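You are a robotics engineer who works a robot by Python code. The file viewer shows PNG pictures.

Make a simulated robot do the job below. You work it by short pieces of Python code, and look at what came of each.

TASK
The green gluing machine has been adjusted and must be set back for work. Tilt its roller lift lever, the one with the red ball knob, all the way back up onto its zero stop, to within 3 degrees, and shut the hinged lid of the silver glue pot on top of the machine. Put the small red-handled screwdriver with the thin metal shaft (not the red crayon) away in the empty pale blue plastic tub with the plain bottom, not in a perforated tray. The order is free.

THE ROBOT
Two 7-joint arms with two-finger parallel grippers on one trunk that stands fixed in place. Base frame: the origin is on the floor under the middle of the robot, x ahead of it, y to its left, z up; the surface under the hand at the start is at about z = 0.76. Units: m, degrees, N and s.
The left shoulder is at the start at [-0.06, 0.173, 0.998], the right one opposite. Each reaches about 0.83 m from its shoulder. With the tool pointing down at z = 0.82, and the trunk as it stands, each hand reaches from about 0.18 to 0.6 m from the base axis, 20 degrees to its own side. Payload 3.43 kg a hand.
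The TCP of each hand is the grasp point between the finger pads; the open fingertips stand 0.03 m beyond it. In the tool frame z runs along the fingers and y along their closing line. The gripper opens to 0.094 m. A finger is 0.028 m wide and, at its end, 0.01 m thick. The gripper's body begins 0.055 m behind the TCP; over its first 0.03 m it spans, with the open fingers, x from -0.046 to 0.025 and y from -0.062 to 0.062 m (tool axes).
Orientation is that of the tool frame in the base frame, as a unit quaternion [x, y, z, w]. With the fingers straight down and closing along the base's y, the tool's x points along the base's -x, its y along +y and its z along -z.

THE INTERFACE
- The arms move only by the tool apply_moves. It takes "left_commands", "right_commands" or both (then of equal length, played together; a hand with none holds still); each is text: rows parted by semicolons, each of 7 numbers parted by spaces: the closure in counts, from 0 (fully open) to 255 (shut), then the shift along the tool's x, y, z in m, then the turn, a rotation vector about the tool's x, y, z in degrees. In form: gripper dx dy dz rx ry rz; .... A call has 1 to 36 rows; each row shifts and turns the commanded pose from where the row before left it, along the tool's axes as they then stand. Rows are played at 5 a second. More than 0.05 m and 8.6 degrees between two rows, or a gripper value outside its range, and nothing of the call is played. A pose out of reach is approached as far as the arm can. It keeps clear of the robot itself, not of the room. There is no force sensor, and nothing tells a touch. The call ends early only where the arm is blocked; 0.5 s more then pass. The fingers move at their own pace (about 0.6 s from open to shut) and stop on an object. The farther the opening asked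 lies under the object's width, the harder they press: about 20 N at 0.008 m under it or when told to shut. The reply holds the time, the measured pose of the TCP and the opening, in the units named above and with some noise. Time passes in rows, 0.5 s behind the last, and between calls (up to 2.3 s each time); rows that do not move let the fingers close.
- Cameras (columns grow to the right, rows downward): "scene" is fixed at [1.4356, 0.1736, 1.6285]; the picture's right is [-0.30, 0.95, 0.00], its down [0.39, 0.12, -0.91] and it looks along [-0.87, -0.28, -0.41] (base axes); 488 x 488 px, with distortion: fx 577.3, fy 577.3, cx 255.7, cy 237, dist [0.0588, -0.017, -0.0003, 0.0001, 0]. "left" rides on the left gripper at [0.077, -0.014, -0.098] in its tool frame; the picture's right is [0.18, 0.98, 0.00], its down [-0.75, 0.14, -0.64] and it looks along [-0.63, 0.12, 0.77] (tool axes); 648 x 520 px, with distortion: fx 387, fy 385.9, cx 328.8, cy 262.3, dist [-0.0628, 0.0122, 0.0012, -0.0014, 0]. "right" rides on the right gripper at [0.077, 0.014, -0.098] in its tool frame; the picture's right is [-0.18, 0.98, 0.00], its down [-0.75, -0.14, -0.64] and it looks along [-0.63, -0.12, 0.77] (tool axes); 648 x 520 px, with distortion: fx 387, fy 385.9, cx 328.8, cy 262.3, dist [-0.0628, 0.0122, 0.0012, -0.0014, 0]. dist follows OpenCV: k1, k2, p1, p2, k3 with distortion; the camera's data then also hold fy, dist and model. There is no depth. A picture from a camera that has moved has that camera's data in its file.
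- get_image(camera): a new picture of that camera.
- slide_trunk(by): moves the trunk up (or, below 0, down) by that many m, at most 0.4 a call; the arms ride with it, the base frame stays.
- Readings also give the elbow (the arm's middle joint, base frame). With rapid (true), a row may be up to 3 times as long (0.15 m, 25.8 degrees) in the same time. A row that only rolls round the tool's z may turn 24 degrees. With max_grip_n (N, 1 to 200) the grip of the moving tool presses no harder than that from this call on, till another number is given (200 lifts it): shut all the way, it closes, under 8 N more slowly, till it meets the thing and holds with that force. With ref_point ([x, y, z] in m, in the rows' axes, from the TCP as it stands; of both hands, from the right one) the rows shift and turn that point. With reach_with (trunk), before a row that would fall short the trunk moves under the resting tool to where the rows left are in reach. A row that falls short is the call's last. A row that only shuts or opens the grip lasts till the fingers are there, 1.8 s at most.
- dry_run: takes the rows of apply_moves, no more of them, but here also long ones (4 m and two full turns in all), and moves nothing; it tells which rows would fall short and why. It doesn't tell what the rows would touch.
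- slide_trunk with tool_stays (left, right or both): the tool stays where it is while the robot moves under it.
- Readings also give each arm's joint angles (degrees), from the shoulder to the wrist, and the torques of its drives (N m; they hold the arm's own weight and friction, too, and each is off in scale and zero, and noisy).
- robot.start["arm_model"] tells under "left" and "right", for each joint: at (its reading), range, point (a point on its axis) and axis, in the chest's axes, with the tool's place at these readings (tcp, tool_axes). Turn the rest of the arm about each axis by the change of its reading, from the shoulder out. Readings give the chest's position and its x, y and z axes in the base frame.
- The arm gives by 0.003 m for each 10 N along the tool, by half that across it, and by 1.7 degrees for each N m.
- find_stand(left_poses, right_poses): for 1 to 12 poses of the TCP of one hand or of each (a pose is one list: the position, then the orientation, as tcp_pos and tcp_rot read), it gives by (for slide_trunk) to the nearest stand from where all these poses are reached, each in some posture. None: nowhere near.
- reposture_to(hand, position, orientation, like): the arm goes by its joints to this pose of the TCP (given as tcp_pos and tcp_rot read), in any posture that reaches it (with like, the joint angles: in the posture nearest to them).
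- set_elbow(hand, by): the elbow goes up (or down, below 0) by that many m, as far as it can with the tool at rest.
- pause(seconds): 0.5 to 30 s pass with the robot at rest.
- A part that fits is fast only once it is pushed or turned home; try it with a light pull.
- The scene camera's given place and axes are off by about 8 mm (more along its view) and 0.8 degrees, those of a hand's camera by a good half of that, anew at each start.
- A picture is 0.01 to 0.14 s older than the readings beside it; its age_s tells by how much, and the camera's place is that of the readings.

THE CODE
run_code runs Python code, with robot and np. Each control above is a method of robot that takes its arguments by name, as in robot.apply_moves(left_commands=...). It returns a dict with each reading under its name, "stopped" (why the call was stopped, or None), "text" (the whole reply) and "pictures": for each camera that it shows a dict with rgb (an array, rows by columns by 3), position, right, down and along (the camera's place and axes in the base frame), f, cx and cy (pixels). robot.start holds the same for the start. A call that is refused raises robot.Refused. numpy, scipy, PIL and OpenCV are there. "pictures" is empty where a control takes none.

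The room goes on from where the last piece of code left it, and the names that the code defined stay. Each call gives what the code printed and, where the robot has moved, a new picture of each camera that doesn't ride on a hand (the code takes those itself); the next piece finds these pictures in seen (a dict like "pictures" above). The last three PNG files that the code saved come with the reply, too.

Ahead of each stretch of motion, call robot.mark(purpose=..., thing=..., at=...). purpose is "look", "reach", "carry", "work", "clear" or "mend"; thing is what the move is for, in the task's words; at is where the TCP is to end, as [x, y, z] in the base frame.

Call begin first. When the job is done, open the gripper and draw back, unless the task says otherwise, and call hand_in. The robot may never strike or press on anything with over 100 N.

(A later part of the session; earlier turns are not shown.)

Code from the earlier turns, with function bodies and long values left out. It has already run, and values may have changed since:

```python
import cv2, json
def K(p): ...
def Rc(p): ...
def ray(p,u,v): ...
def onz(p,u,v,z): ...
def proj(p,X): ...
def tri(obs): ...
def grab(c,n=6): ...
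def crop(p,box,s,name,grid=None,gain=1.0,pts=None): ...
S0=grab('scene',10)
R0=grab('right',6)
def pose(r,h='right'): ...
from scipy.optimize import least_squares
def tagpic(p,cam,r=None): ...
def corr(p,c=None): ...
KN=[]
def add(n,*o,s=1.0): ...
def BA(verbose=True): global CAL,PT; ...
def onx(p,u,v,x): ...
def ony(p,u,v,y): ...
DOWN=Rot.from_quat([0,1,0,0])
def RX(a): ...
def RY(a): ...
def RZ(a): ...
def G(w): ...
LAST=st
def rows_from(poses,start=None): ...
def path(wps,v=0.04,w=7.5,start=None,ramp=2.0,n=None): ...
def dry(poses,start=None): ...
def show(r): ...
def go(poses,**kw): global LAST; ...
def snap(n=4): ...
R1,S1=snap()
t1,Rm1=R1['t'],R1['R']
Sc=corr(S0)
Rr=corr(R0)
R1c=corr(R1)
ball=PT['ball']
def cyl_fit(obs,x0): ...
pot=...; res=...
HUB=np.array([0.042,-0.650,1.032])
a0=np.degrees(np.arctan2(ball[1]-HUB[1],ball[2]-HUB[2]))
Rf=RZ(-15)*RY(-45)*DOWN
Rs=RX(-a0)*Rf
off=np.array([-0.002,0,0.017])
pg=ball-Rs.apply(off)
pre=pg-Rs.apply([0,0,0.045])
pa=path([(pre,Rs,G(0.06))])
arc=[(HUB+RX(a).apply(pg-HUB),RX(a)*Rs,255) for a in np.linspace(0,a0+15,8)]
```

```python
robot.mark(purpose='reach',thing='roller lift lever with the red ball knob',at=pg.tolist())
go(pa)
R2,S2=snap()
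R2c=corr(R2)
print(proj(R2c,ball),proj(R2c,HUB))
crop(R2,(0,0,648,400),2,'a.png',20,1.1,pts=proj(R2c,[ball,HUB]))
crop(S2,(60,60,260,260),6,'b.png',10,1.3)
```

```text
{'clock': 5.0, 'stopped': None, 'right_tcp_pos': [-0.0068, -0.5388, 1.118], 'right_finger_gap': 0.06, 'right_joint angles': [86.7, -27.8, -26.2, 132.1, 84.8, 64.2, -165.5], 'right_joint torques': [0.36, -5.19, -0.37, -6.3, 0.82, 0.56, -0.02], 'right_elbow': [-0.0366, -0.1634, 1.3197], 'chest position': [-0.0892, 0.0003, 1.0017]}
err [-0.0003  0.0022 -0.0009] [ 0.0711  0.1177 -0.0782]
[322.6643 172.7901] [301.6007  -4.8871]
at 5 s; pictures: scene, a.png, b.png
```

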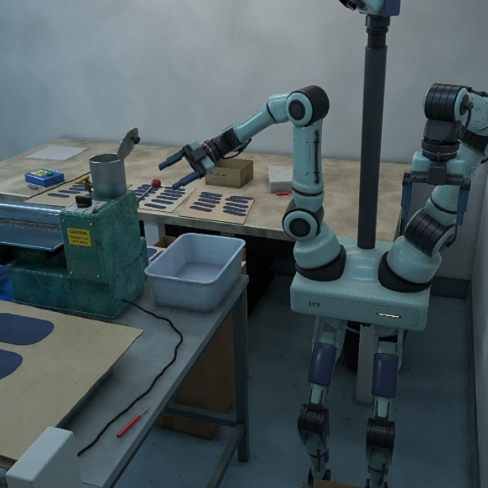

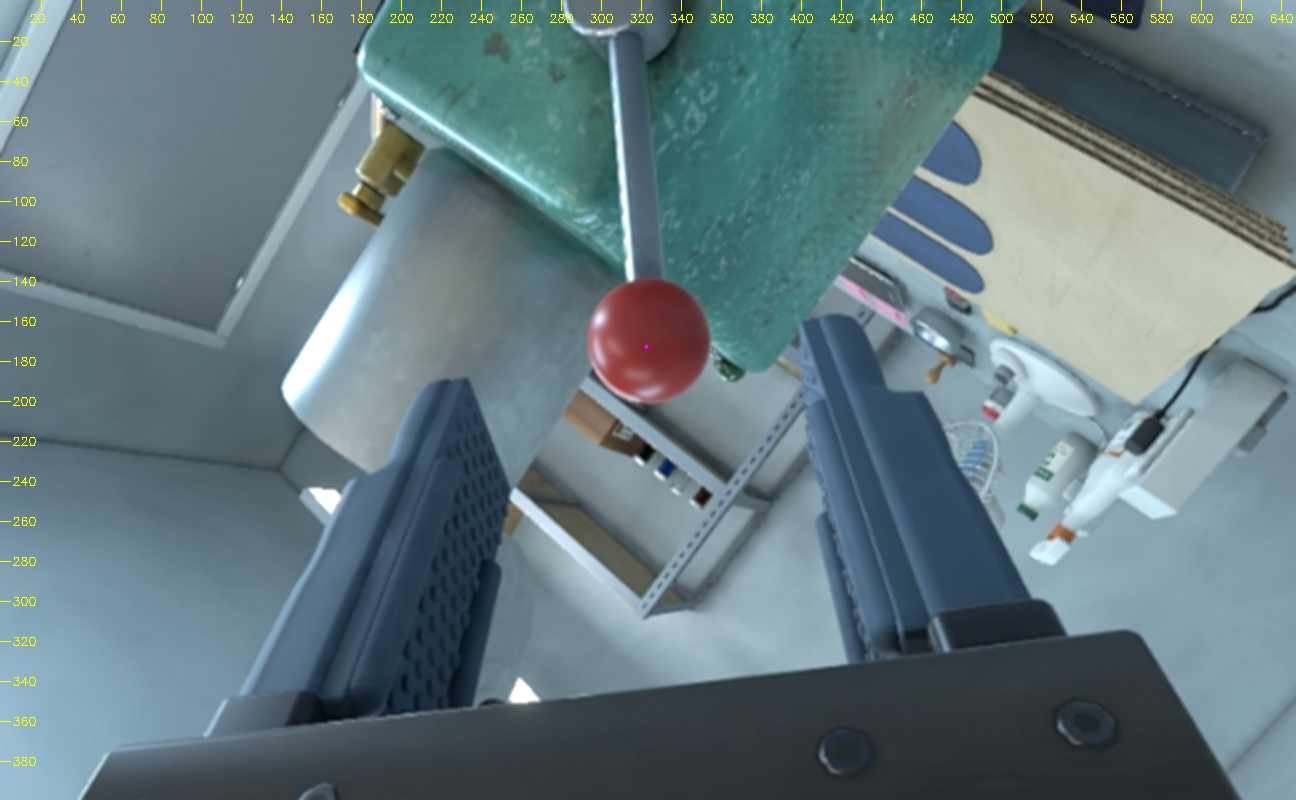

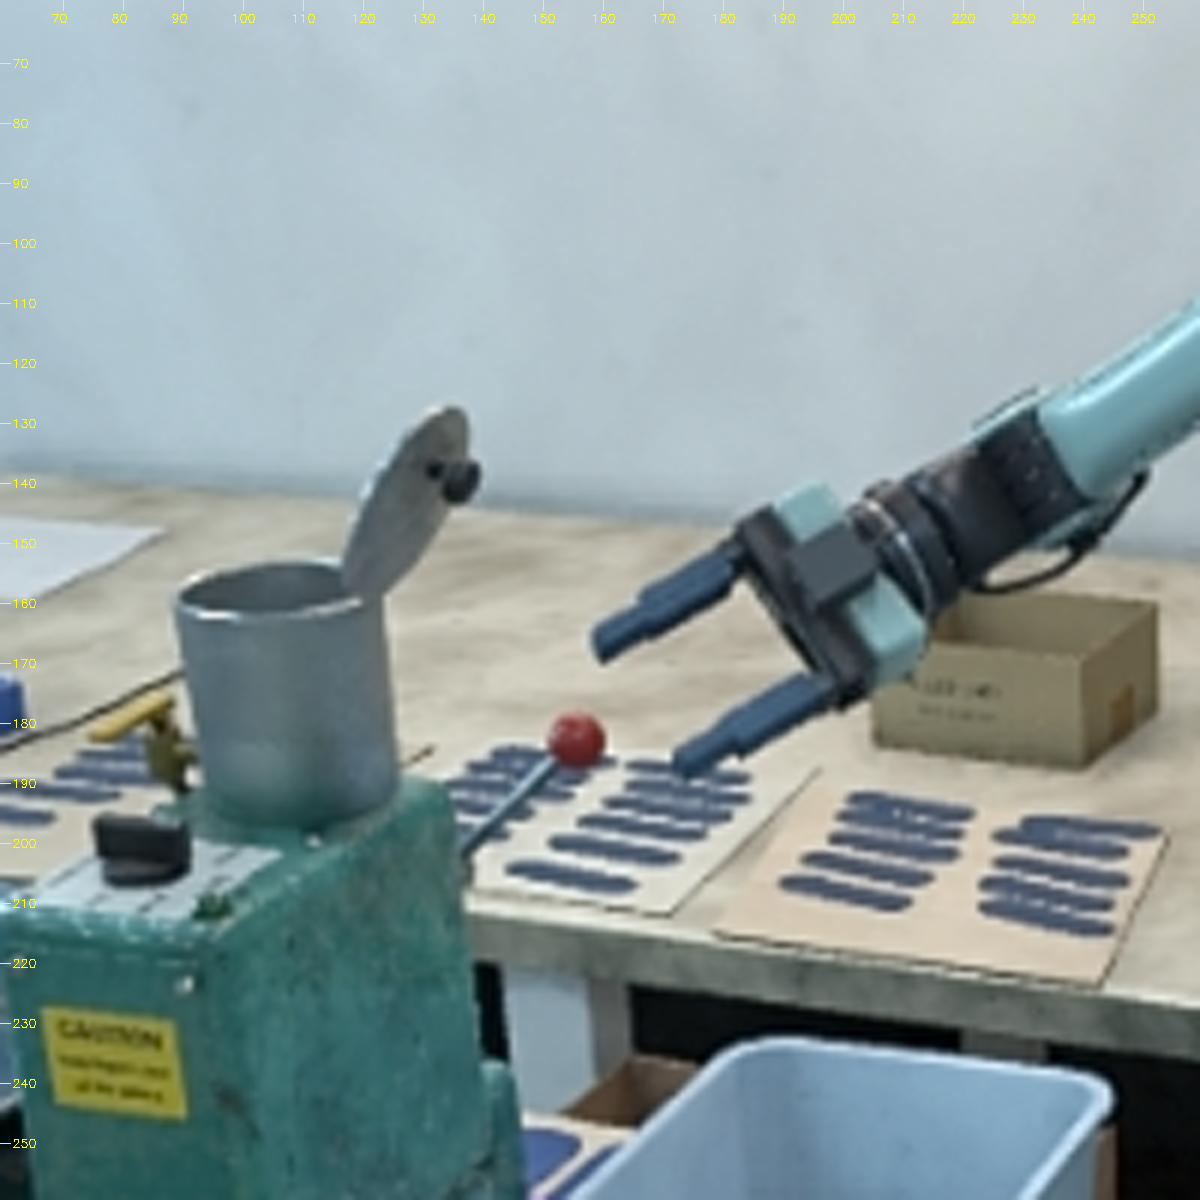

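```python
def redblob(p,box):
    x0,y0,x1,y1=box;im=p['rgb'][y0:y1,x0:x1].astype(float)
    m=((im[...,0]-im[...,1])>22).astype(np.uint8)
    cs,_=cv2.findContours(m,cv2.RETR_EXTERNAL,cv2.CHAIN_APPROX_NONE);c=max(cs,key=cv2.contourArea)
    e=cv2.fitEllipse(cv2.convexHull(c)) ;return (e[0][0]+x0,e[0][1]+y0),e[1]
print(redblob(R1,(300,110,380,190)),redblob(R2,(280,120,370,220)),redblob(S0,(145,172,166,194)))
add('ball',(R2,*redblob(R2,(280,120,370,220))[0]),s=0.6)
add('lamp',(R2,363.5,184));add('rust',(R2,247,23));add('card',(R2,646,134))
BA()
R1c=corr(R1);R2c=corr(R2);Rr=corr(R0);Sc=corr(S0)
ball=PT['ball']
print(tri([(R1c,218.7,77.7),(Rr,121.5,252.5),(R2c,301,-5)]))
crop(R2,(260,0,380,100),10,'a.png',10,1.1)
for x in(.04,.045,.05): print(onx(R2c,312.5,20,x),onx(R1c,238,90.5,x))
```

```text
((336.6731300354004, 151.8203887939453), (46.67681121826172, 47.174903869628906)) ((323.56084060668945, 170.01265335083008), (59.667747497558594, 62.04557418823242)) ((155.55985355377197, 182.4176893234253), (8.099043846130371, 8.965771675109863))
scene [-0.0036 -0.0038  0.0005] [-0.28   -0.3099  0.7934] hand [ 0.0012  0.0009 -0.0015] [ 0.2     0.0895 -0.0899]
ball [ 0.0376 -0.581   1.0979] [[-0.0, 0.2], [-0.4, -0.4], [0.0, 0.5]]
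card [ 0.3926 -0.4585  0.8533] [[0.0, -0.2], [-0.4, 0.7], [-0.5, -0.3], [0.6, 0.3]]
lamp [ 0.2501 -0.6465  1.089 ] [[-0.3, -0.1], [0.3, -0.1], [-0.2, -0.1]]
mb [ 0.2462 -0.6342  0.7697] [[0.3, 0.1], [-0.2, 0.1]]
plug [ 0.1987 -0.6304  0.799 ] [[-0.5, -0.3], [0.3, -0.2]]
rag [ 0.4021 -0.6207  0.769 ] [[-0.1, 0.1], [0.0, -0.1]]
rust [ 0.0587 -0.6906  1.0544] [[0.3, 0.4], [-0.0, -0.5], [-0.4, 0.1]]
screwA [ 0.0738 -0.7338  1.0885] [[-0.5, 0.4], [0.3, -0.6]]
sd_end [ 0.6394 -0.3959  0.7654] [[-0.4, -0.1], [0.3, -0.2]]
sd_neck [ 0.575  -0.3838  0.7644] [[-0.2, -0.0], [0.1, -0.1]]
known [[0.5, -0.0], [0.6, -0.0], [0.1, -0.2], [-0.2, -0.1], [5.8, 0.5], [5.5, -1.2], [-1.0, -1.3], [-0.7, 0.3], [-0.3, -0.0], [0.1, 0.4]]
(array([ 0.0421, -0.6512,  1.0324]), [array([0.3, 0.1]), array([-0.5, -0. ]), array([ 0.6, -0.1])])
[ 0.04   -0.6349  1.0414] [ 0.04   -0.6386  1.0454]
[ 0.045  -0.6392  1.0398] [ 0.045  -0.6402  1.0423]
[ 0.05   -0.6434  1.0382] [ 0.05   -0.6417  1.0392]
at 5 s; pictures: a.png
```

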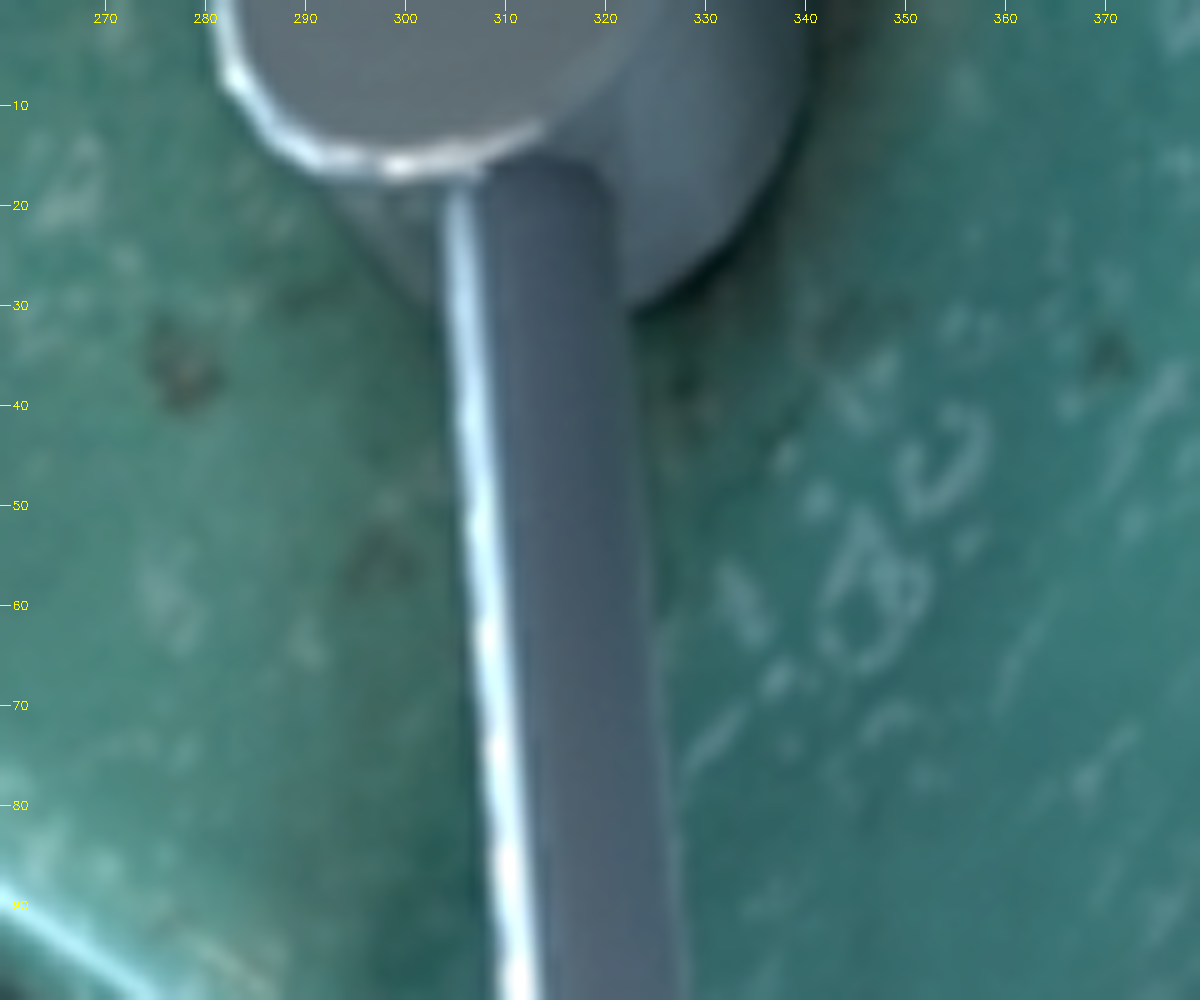

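```python
HUB=np.array([0.042,-0.6512,1.0324])
a0=np.degrees(np.arctan2(ball[1]-HUB[1],ball[2]-HUB[2]));Lv=np.linalg.norm((ball-HUB)[1:]);print(a0,Lv)
pg=ball-Rs.apply(off)-np.array([0,0.001,-0.0005])
robot.mark(purpose='reach',thing='roller lift lever with the red ball knob',at=pg.tolist())
pa=path([(pg,Rs,G(0.045))],v=0.02,ramp=1.5)
pa+= [(pg,Rs,255)]
r=go(pa,max_grip_n=12)
R3,S3=snap()
R3c=corr(R3)
print(proj(R3c,ball),redblob(R3,(250,150,400,320)))
crop(R3,(0,0,648,400),2,'a.png',20,1.1,pts=proj(R3c,[ball]))
crop(S3,(60,60,260,260),6,'b.png',10,1.3)
```

```text
46.98952809057742 0.0960464799728817
{'clock': 7.1, 'stopped': None, 'right_tcp_pos': [0.0266, -0.5733, 1.1038], 'right_finger_gap': 0.0274, 'right_joint angles': [83.1, -23.1, -21.0, 130.1, 92.1, 58.2, -168.6], 'right_joint torques': [0.94, -6.68, -1.24, -6.51, 0.85, 0.27, 0.02], 'right_elbow': [-0.0349, -0.1909, 1.3186], 'chest position': [-0.089, 0.0003, 1.0017]}
err [ 0.002  -0.0014  0.0006] [0.0302 0.0703 0.0627]
[327.1063 228.409 ] ((321.8456573486328, 233.14642333984375), (68.93856811523438, 77.1357192993164))
at 7 s; pictures: scene, a.png, b.png
```

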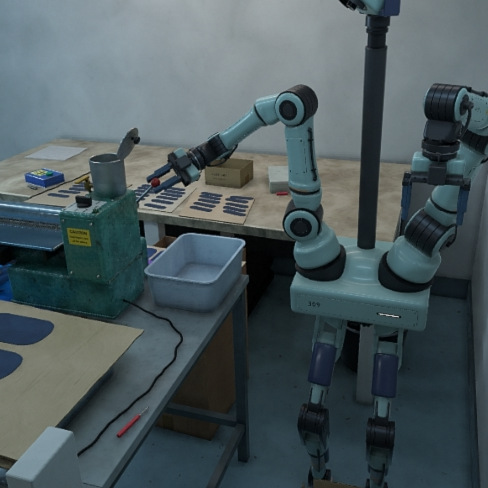

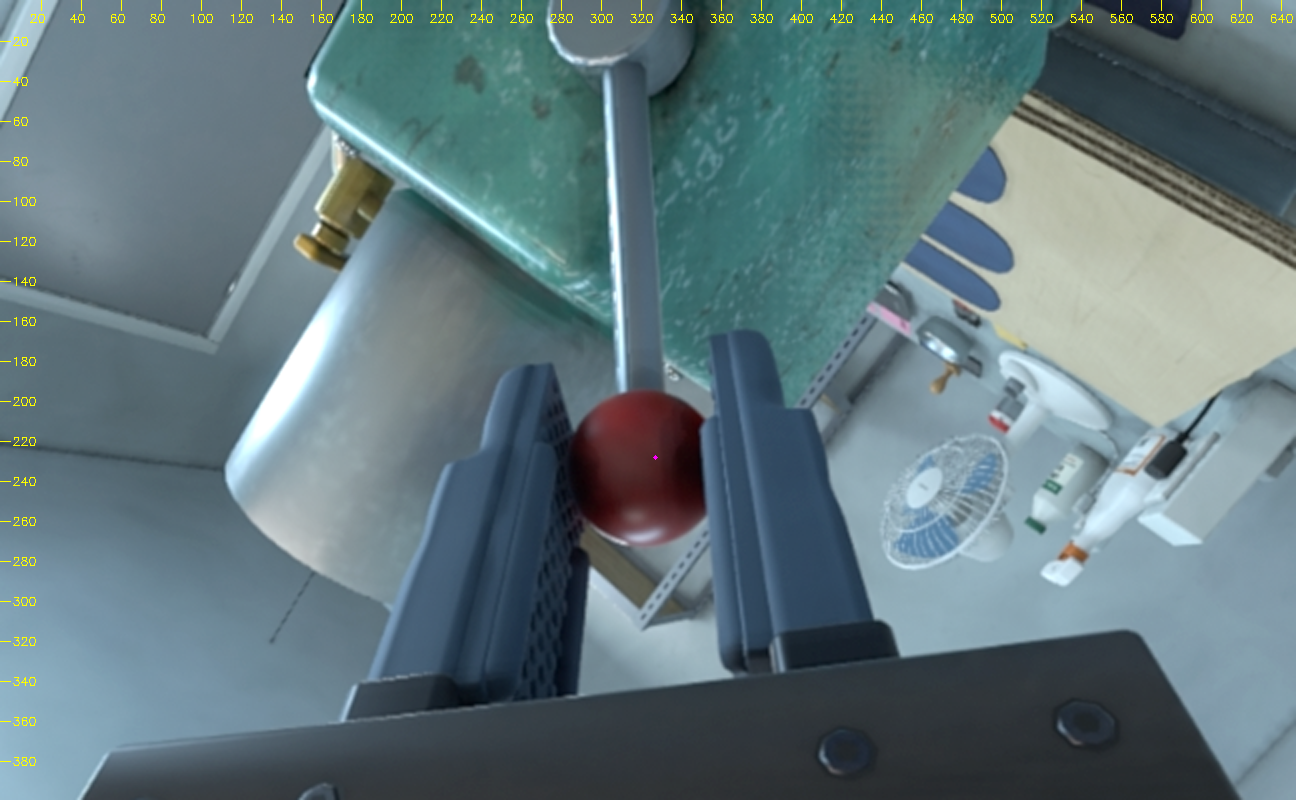

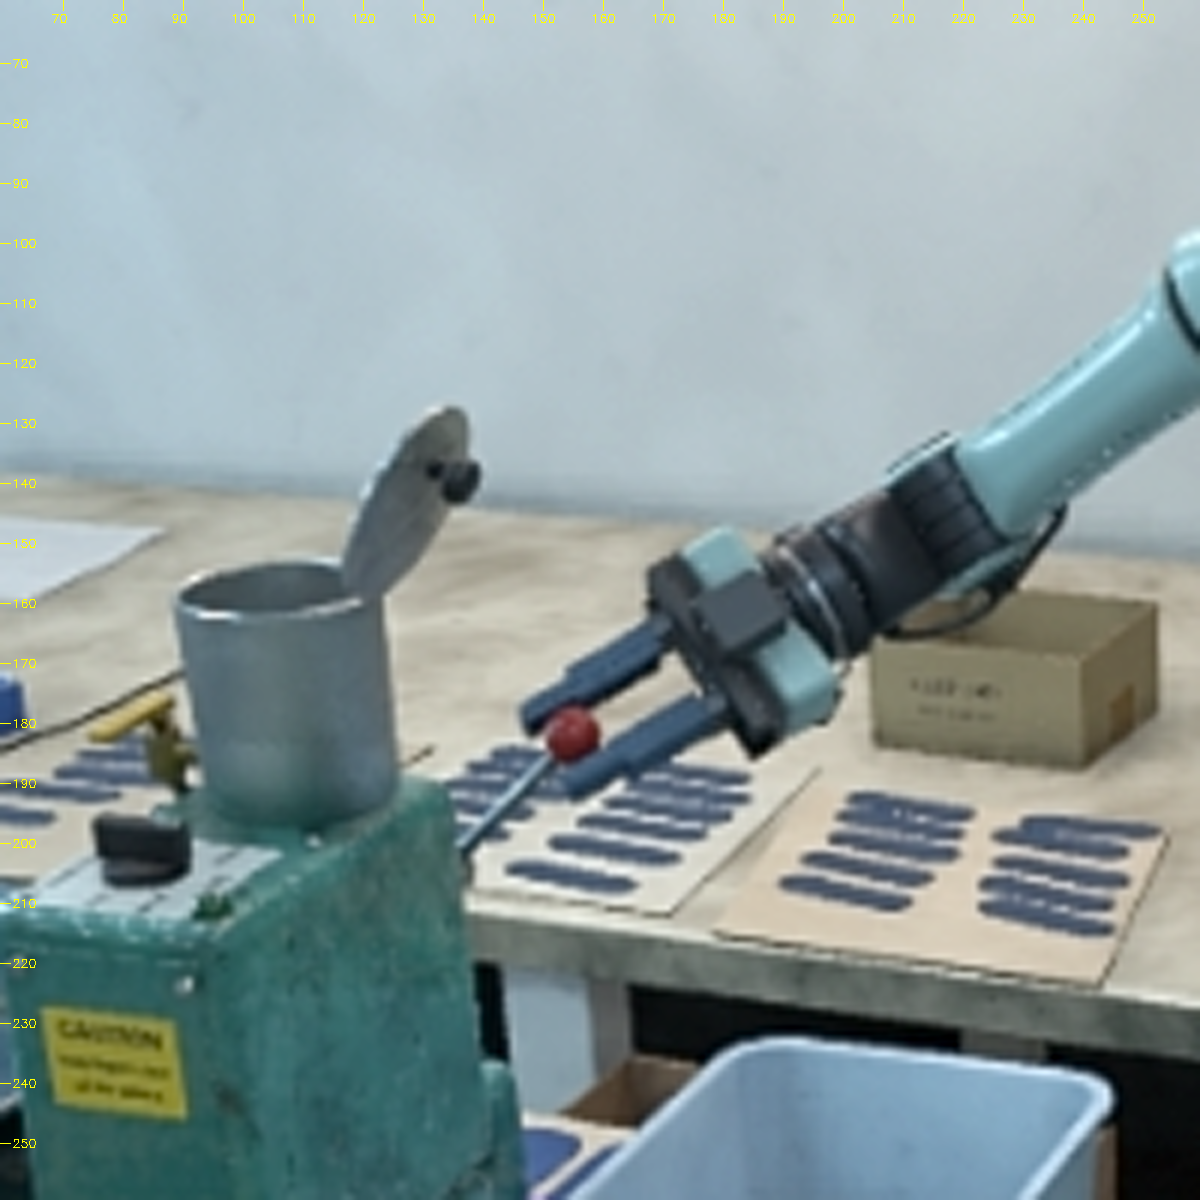

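```python
b3=onx(R3c,322.5,233.1,ball[0]);a3=np.degrees(np.arctan2(b3[1]-HUB[1],b3[2]-HUB[2]));print(b3,a3,np.linalg.norm((b3-HUB)[1:]))
t3=R3['t'].copy();t3[0]-=0.001
bt=R3['R'].T@(b3-R3['t']);print('ball in tool',bt)
def lev(a): return (HUB+RX(a3-a).apply(t3-HUB),RX(a3-a)*Rs,255)
def ease(a,b,N,ramp=1.5):
    sp=np.array([min(1,(i+.75)/(ramp+.25),(N-i-.25)/(ramp+.25)) for i in range(N)])
    return a+(b-a)*np.cumsum(sp)/sp.sum()
def levstate():
    t,Rm=pose(LAST);b=t+Rm@bt
    p=tagpic(grab('right',2),'right',LAST);uv=redblob(p,(250,150,400,320))[0]
    s=tagpic(grab('scene',3),'scene')
    print('angle by hand %.1f radius %.4f'%(np.degrees(np.arctan2(b[1]-HUB[1],b[2]-HUB[2])),np.linalg.norm((b-HUB)[1:])),'ball px',uv)
    return p,s
robot.mark(purpose='work',thing='roller lift lever with the red ball knob',at=lev(0)[0].tolist())
go([lev(a) for a in ease(a3,14,9)])
R4,S4=levstate()
crop(R4,(0,0,648,400),2,'a.png',20,1.1)
crop(S4,(60,60,260,260),6,'b.png',10,1.3)
```

```text
[ 0.0376 -0.5814  1.1003] 45.80851488219956 0.09739817035755521
ball in tool [-0.0022 -0.0001  0.0139]
{'clock': 9.5, 'stopped': None, 'right_tcp_pos': [0.0271, -0.6212, 1.1324], 'right_finger_gap': 0.0275, 'right_joint angles': [85.0, -9.7, -20.3, 97.3, 62.8, 73.5, -114.4], 'right_joint torques': [2.0, -12.1, -2.36, -7.8, 1.49, -0.61, 0.02], 'right_elbow': [-0.0287, -0.267, 1.3063], 'chest position': [-0.0888, 0.0004, 1.0018]}
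err [ 0.0015  0.0014 -0.0017] [0.3121 0.1038 0.0774]
angle by hand 15.1 radius 0.0960 ball px (321.8730010986328, 232.32501220703125)
at 9 s; pictures: scene, a.png, b.png
```

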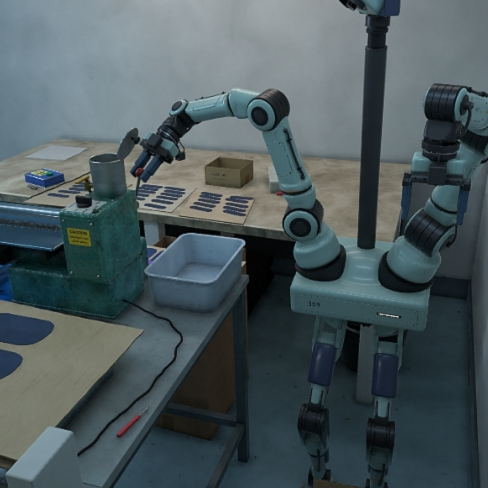

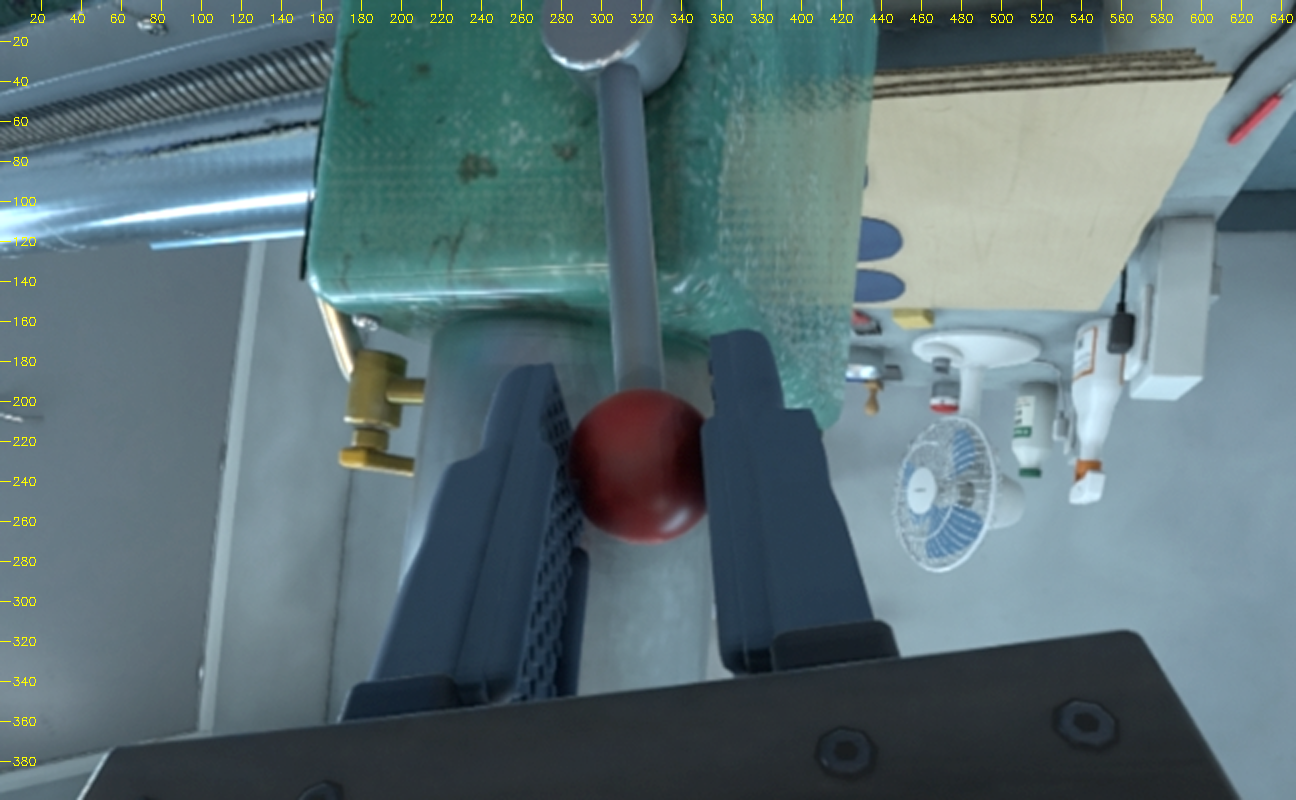

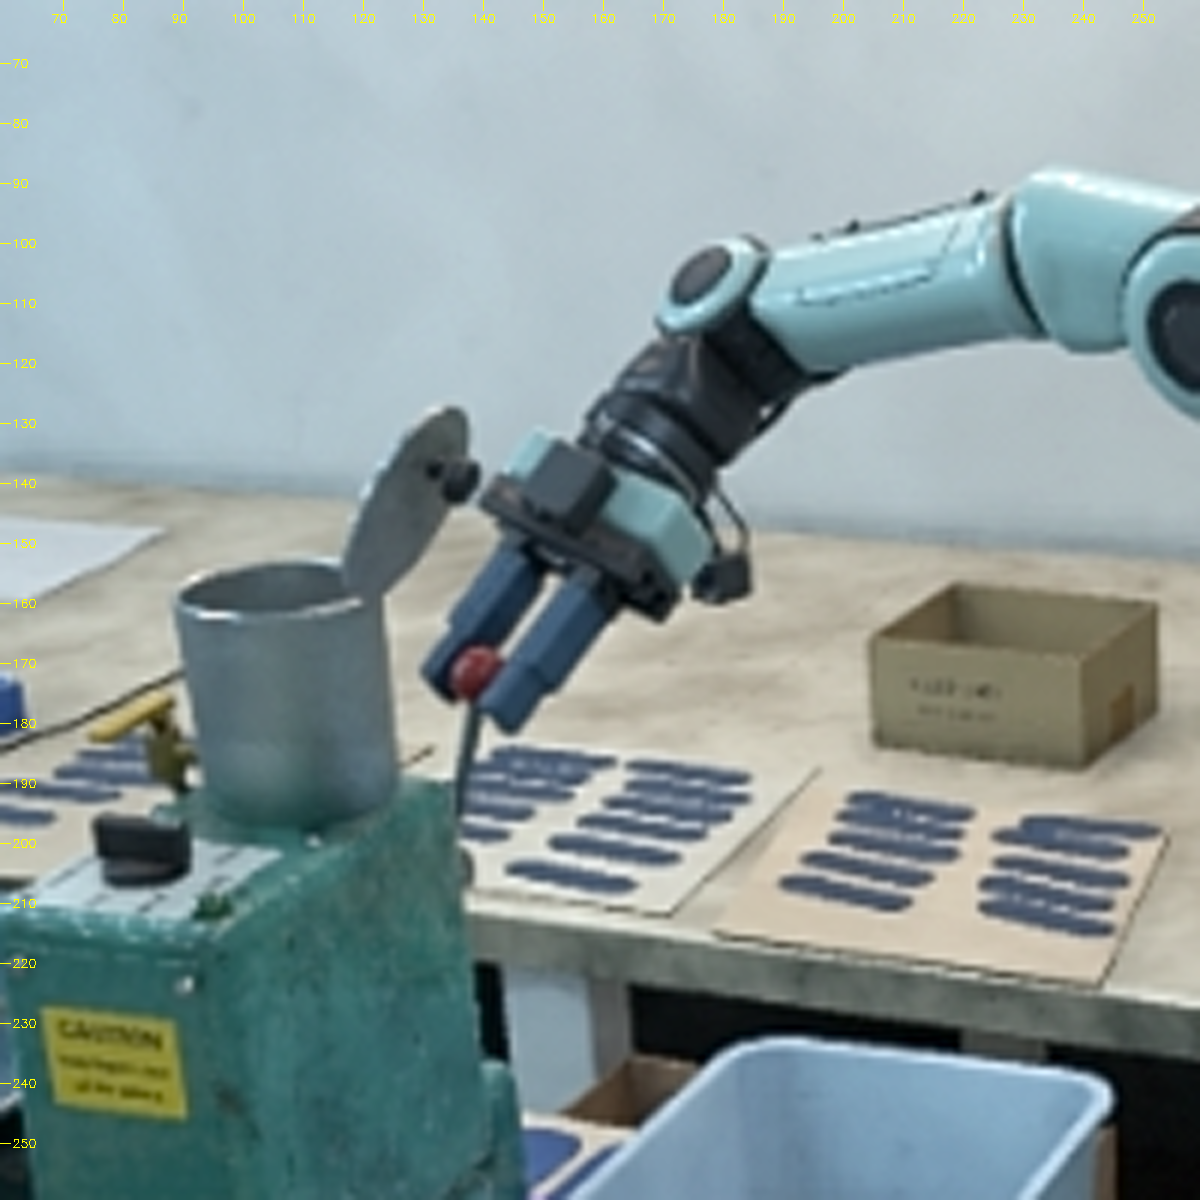

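```python
def lag(a):
    t,Rm=pose(LAST);b=t+Rm@bt
    return np.degrees(np.arctan2(b[1]-HUB[1],b[2]-HUB[2]))-a
cur=14
for a in (6,-1):
    r=go([lev(x) for x in ease(cur,a,3,1)]);cur=a
    R5,S5=levstate()
    if r['stopped'] or lag(a)>2.2 or r['right_finger_gap']>0.029: break
crop(R5,(0,0,648,400),2,'a.png',20,1.1)
crop(S5,(60,60,260,260),6,'b.png',10,1.3)
```

```text
{'clock': 10.5, 'stopped': None, 'right_tcp_pos': [0.0258, -0.6347, 1.1358], 'right_finger_gap': 0.0275, 'right_joint angles': [85.0, -4.0, -21.2, 87.6, 60.1, 80.8, -104.8], 'right_joint torques': [2.5, -12.53, -2.75, -7.44, 0.85, -0.98, 0.16], 'right_elbow': [-0.0286, -0.2949, 1.2958], 'chest position': [-0.0887, 0.0005, 1.0018]}
err [ 0.0002  0.0024 -0.0013] [0.1596 0.105  0.0356]
angle by hand 7.5 radius 0.0963 ball px (321.10377502441406, 232.0705795288086)
{'clock': 11.9, 'stopped': None, 'right_tcp_pos': [0.0253, -0.6491, 1.1374], 'right_finger_gap': 0.0274, 'right_joint angles': [85.4, 2.1, -22.2, 77.8, 59.5, 88.3, -96.6], 'right_joint torques': [1.87, -14.25, -1.91, -7.43, 1.16, -0.68, 0.08], 'right_elbow': [-0.0284, -0.3284, 1.2837], 'chest position': [-0.089, 0.0005, 1.0017]}
err [-0.0003  0.0008 -0.0007] [0.309  0.0864 0.0162]
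angle by hand -0.5 radius 0.0967 ball px (320.33091735839844, 230.81317901611328)
at 12 s; pictures: scene, a.png, b.png
```

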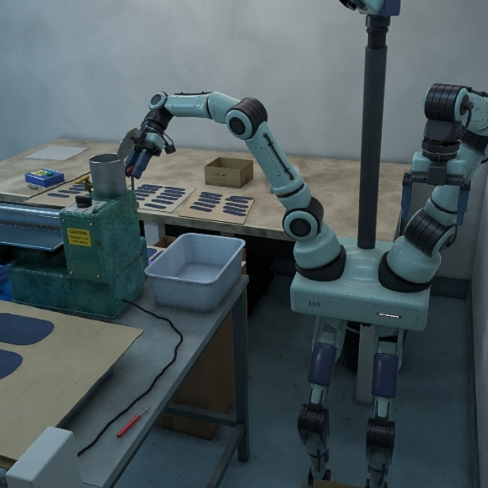

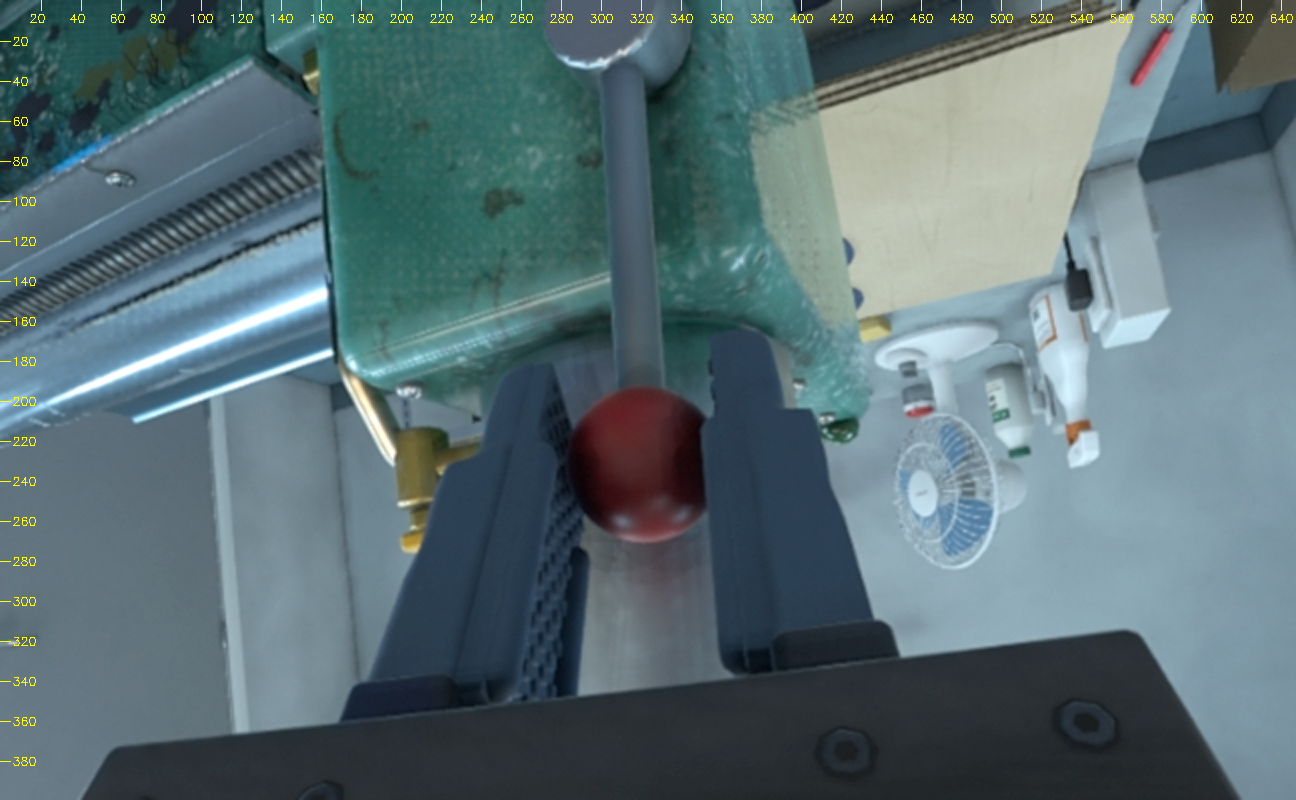

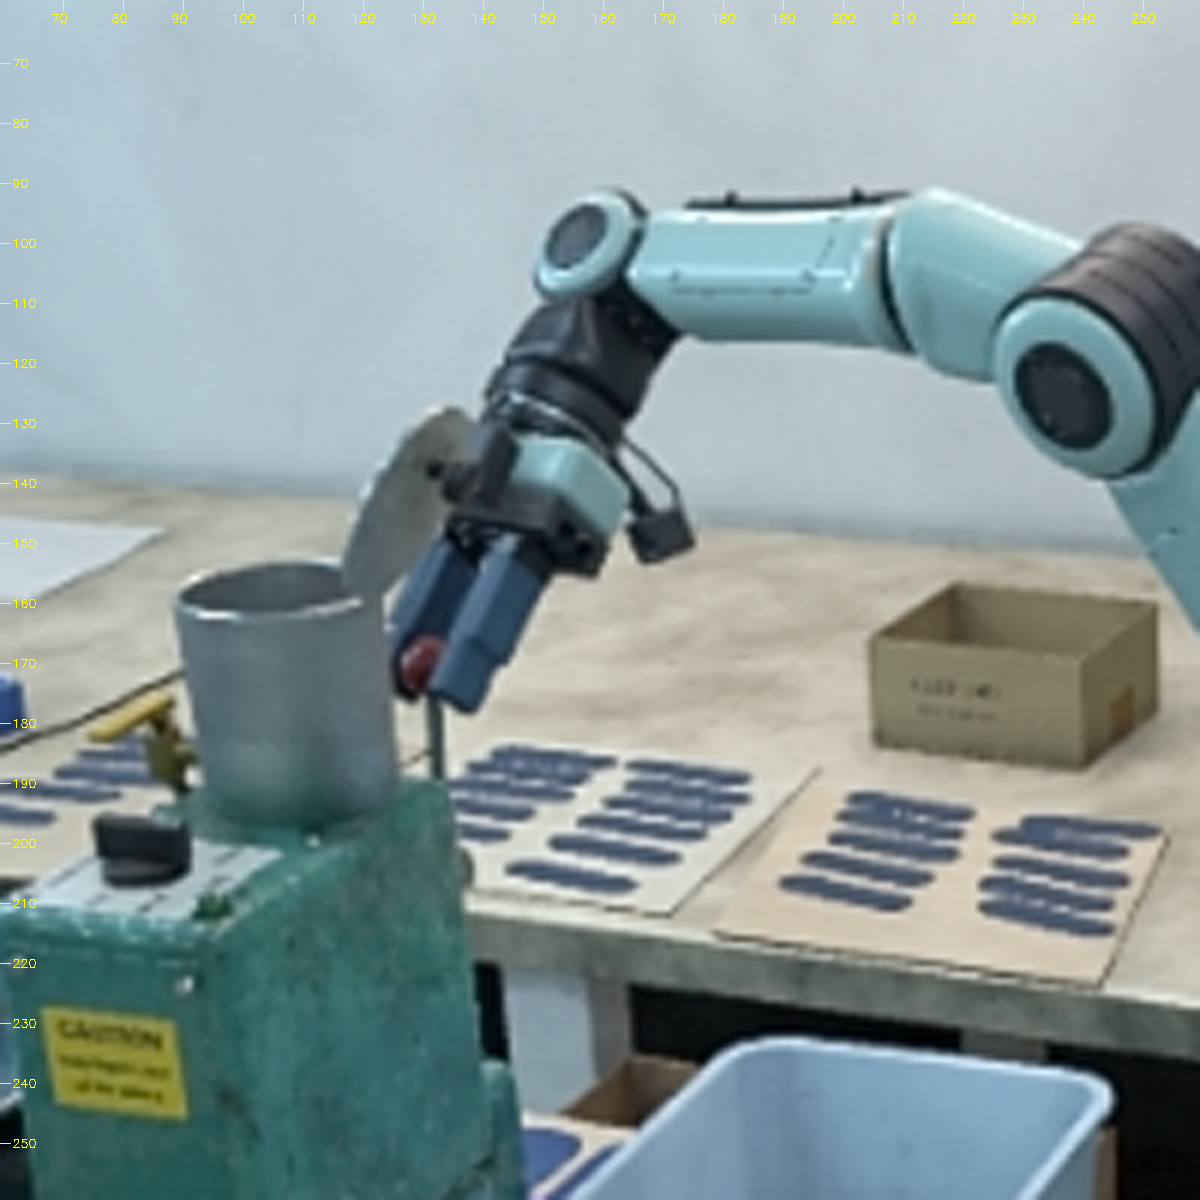

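```python
a=-4.5
r=go([lev(x) for x in ease(cur,a,2,1)]);cur=a
R6,S6=levstate()
crop(R6,(0,0,648,400),2,'a.png',20,1.1)
crop(S6,(60,60,260,260),6,'b.png',10,1.3)
```

```text
{'clock': 12.8, 'stopped': None, 'right_tcp_pos': [0.0261, -0.6548, 1.1368], 'right_finger_gap': 0.0274, 'right_joint angles': [85.9, 5.1, -22.6, 73.3, 59.9, 91.9, -93.2], 'right_joint torques': [1.64, -13.27, -1.44, -6.1, 0.66, -0.45, 0.14], 'right_elbow': [-0.027, -0.3397, 1.2747], 'chest position': [-0.0891, 0.0006, 1.0018]}
err [ 0.0005  0.0016 -0.0011] [0.1267 0.01   0.1374]
angle by hand -3.6 radius 0.0961 ball px (320.09737396240234, 230.61395263671875)
at 13 s; pictures: scene, a.png, b.png
```

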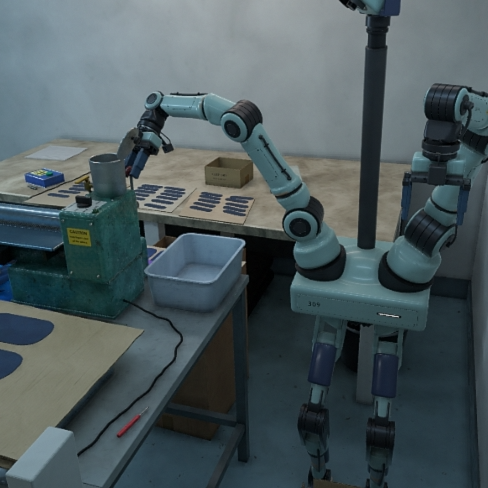

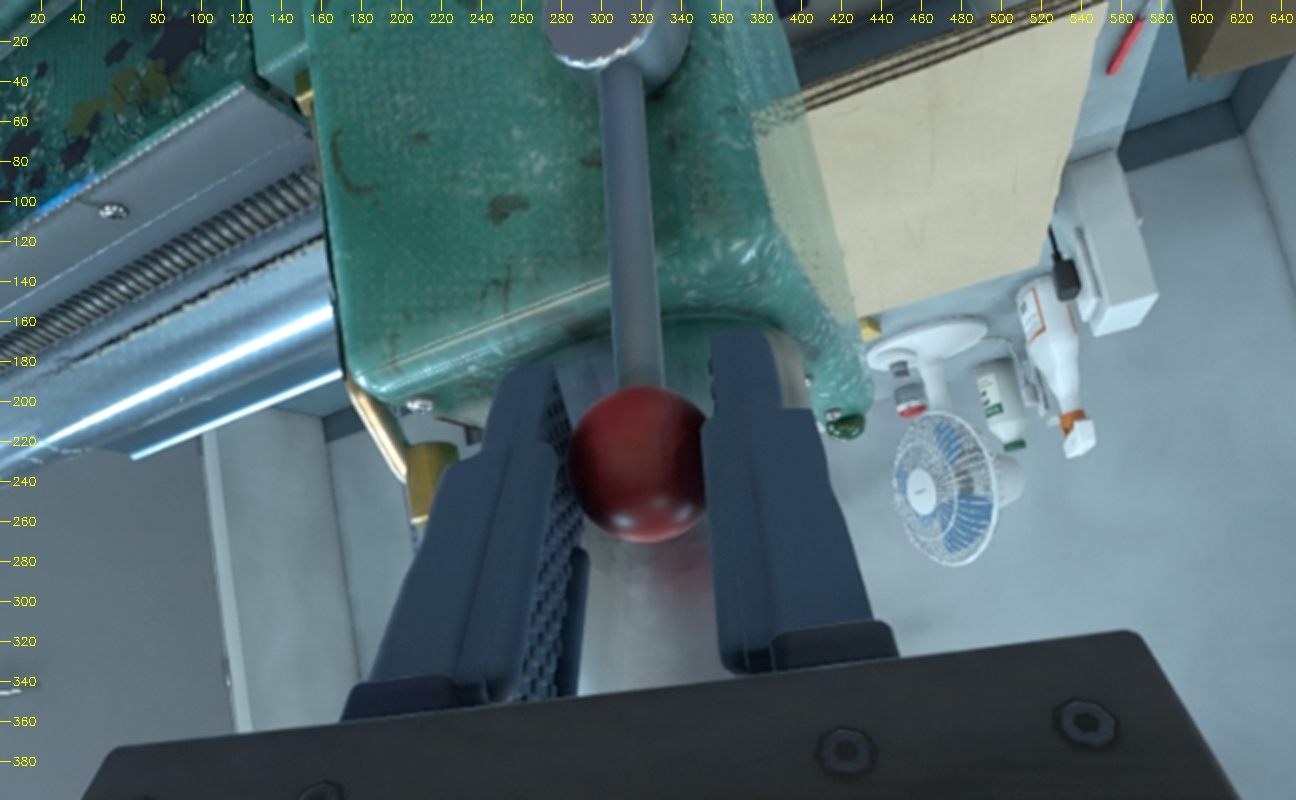

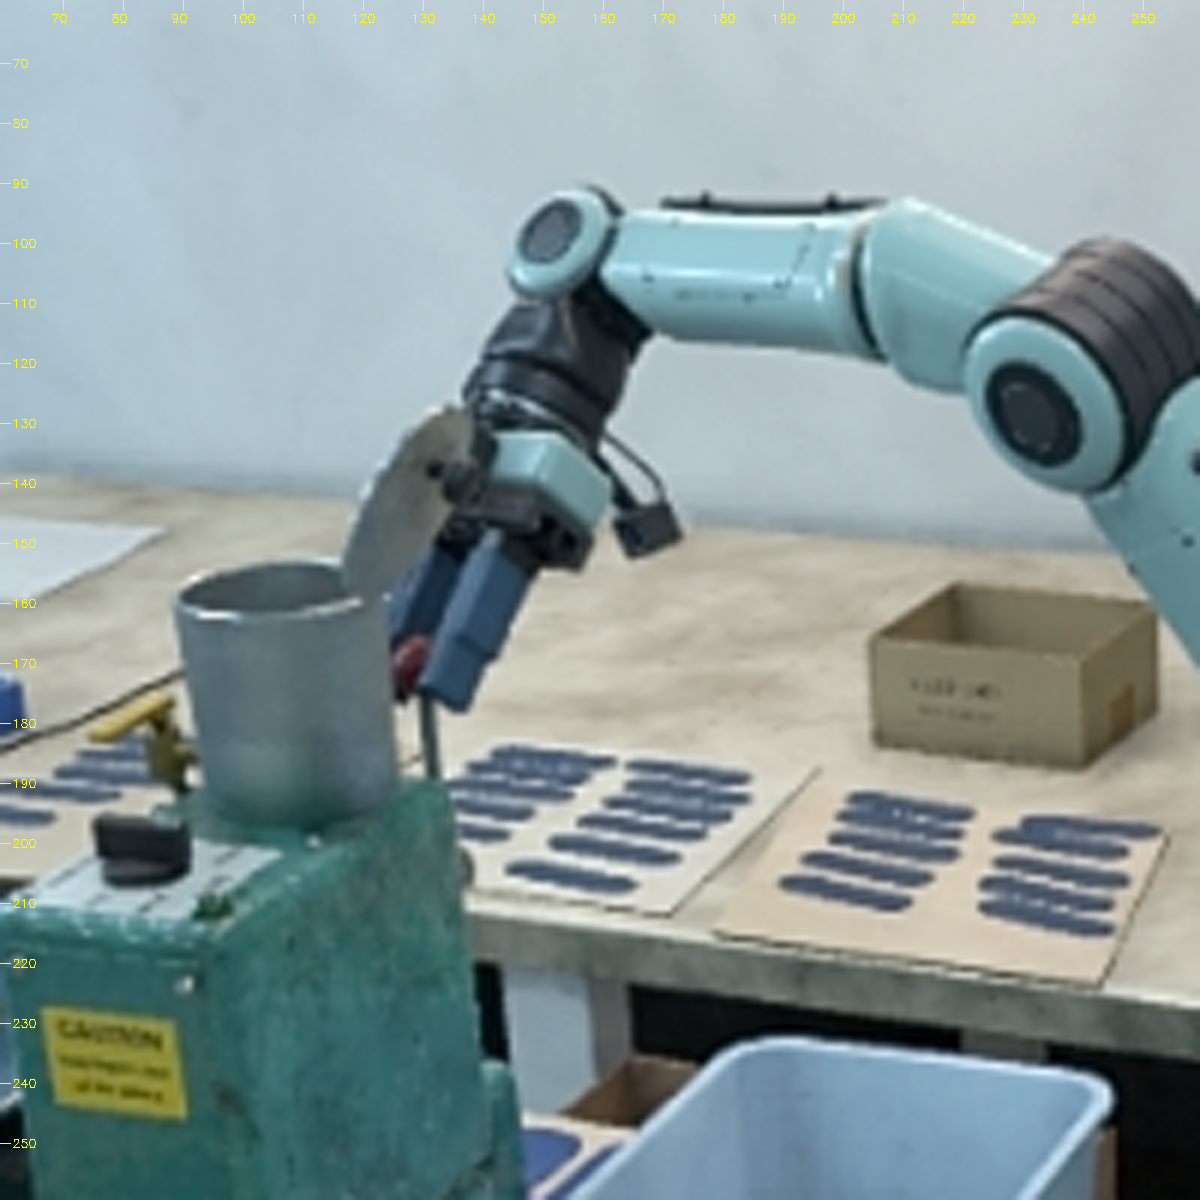

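```python
robot.mark(purpose='work',thing='roller lift lever with the red ball knob',at=lev(-15)[0].tolist())
for a in (-10,-15.5,-21):
    r=go([lev(x) for x in ease(cur,a,2,1)]);cur=a
    R6,S6=levstate()
    tq=r['right_joint torques']
    if r['stopped'] or lag(a)>2.0 or r['right_finger_gap']>0.029 or tq[5]<-1.6: break
crop(R6,(0,0,648,400),2,'a.png',20,1.1)
crop(S6,(60,60,260,260),6,'b.png',10,1.3)
```

```text
{'clock': 13.6, 'stopped': None, 'right_tcp_pos': [0.0268, -0.6634, 1.1352], 'right_finger_gap': 0.0275, 'right_joint angles': [87.2, 10.6, -23.1, 64.9, 61.3, 98.3, -87.2], 'right_joint torques': [3.09, -15.17, -2.38, -6.35, 0.85, -0.67, 0.07], 'right_elbow': [-0.0309, -0.3661, 1.2552], 'chest position': [-0.0889, 0.0006, 1.0017]}
err [ 0.0012  0.0031 -0.0018] [ 0.223  -0.094   0.1627]
angle by hand -8.3 radius 0.0952 ball px (320.59302520751953, 230.95567321777344)
{'clock': 14.6, 'stopped': None, 'right_tcp_pos': [0.027, -0.6715, 1.1353], 'right_finger_gap': 0.0275, 'right_joint angles': [88.9, 15.8, -23.1, 56.6, 63.0, 104.2, -80.9], 'right_joint torques': [3.79, -14.38, -2.38, -6.42, 1.09, -2.11, 0.17], 'right_elbow': [-0.0356, -0.3895, 1.2395], 'chest position': [-0.0891, 0.0008, 1.0021]}
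err [0.0014 0.0049 0.0003] [ 0.2096 -0.0618  0.2188]
angle by hand -12.6 radius 0.0965 ball px (321.7855987548828, 231.9086685180664)
at 15 s; pictures: scene, a.png, b.png
```

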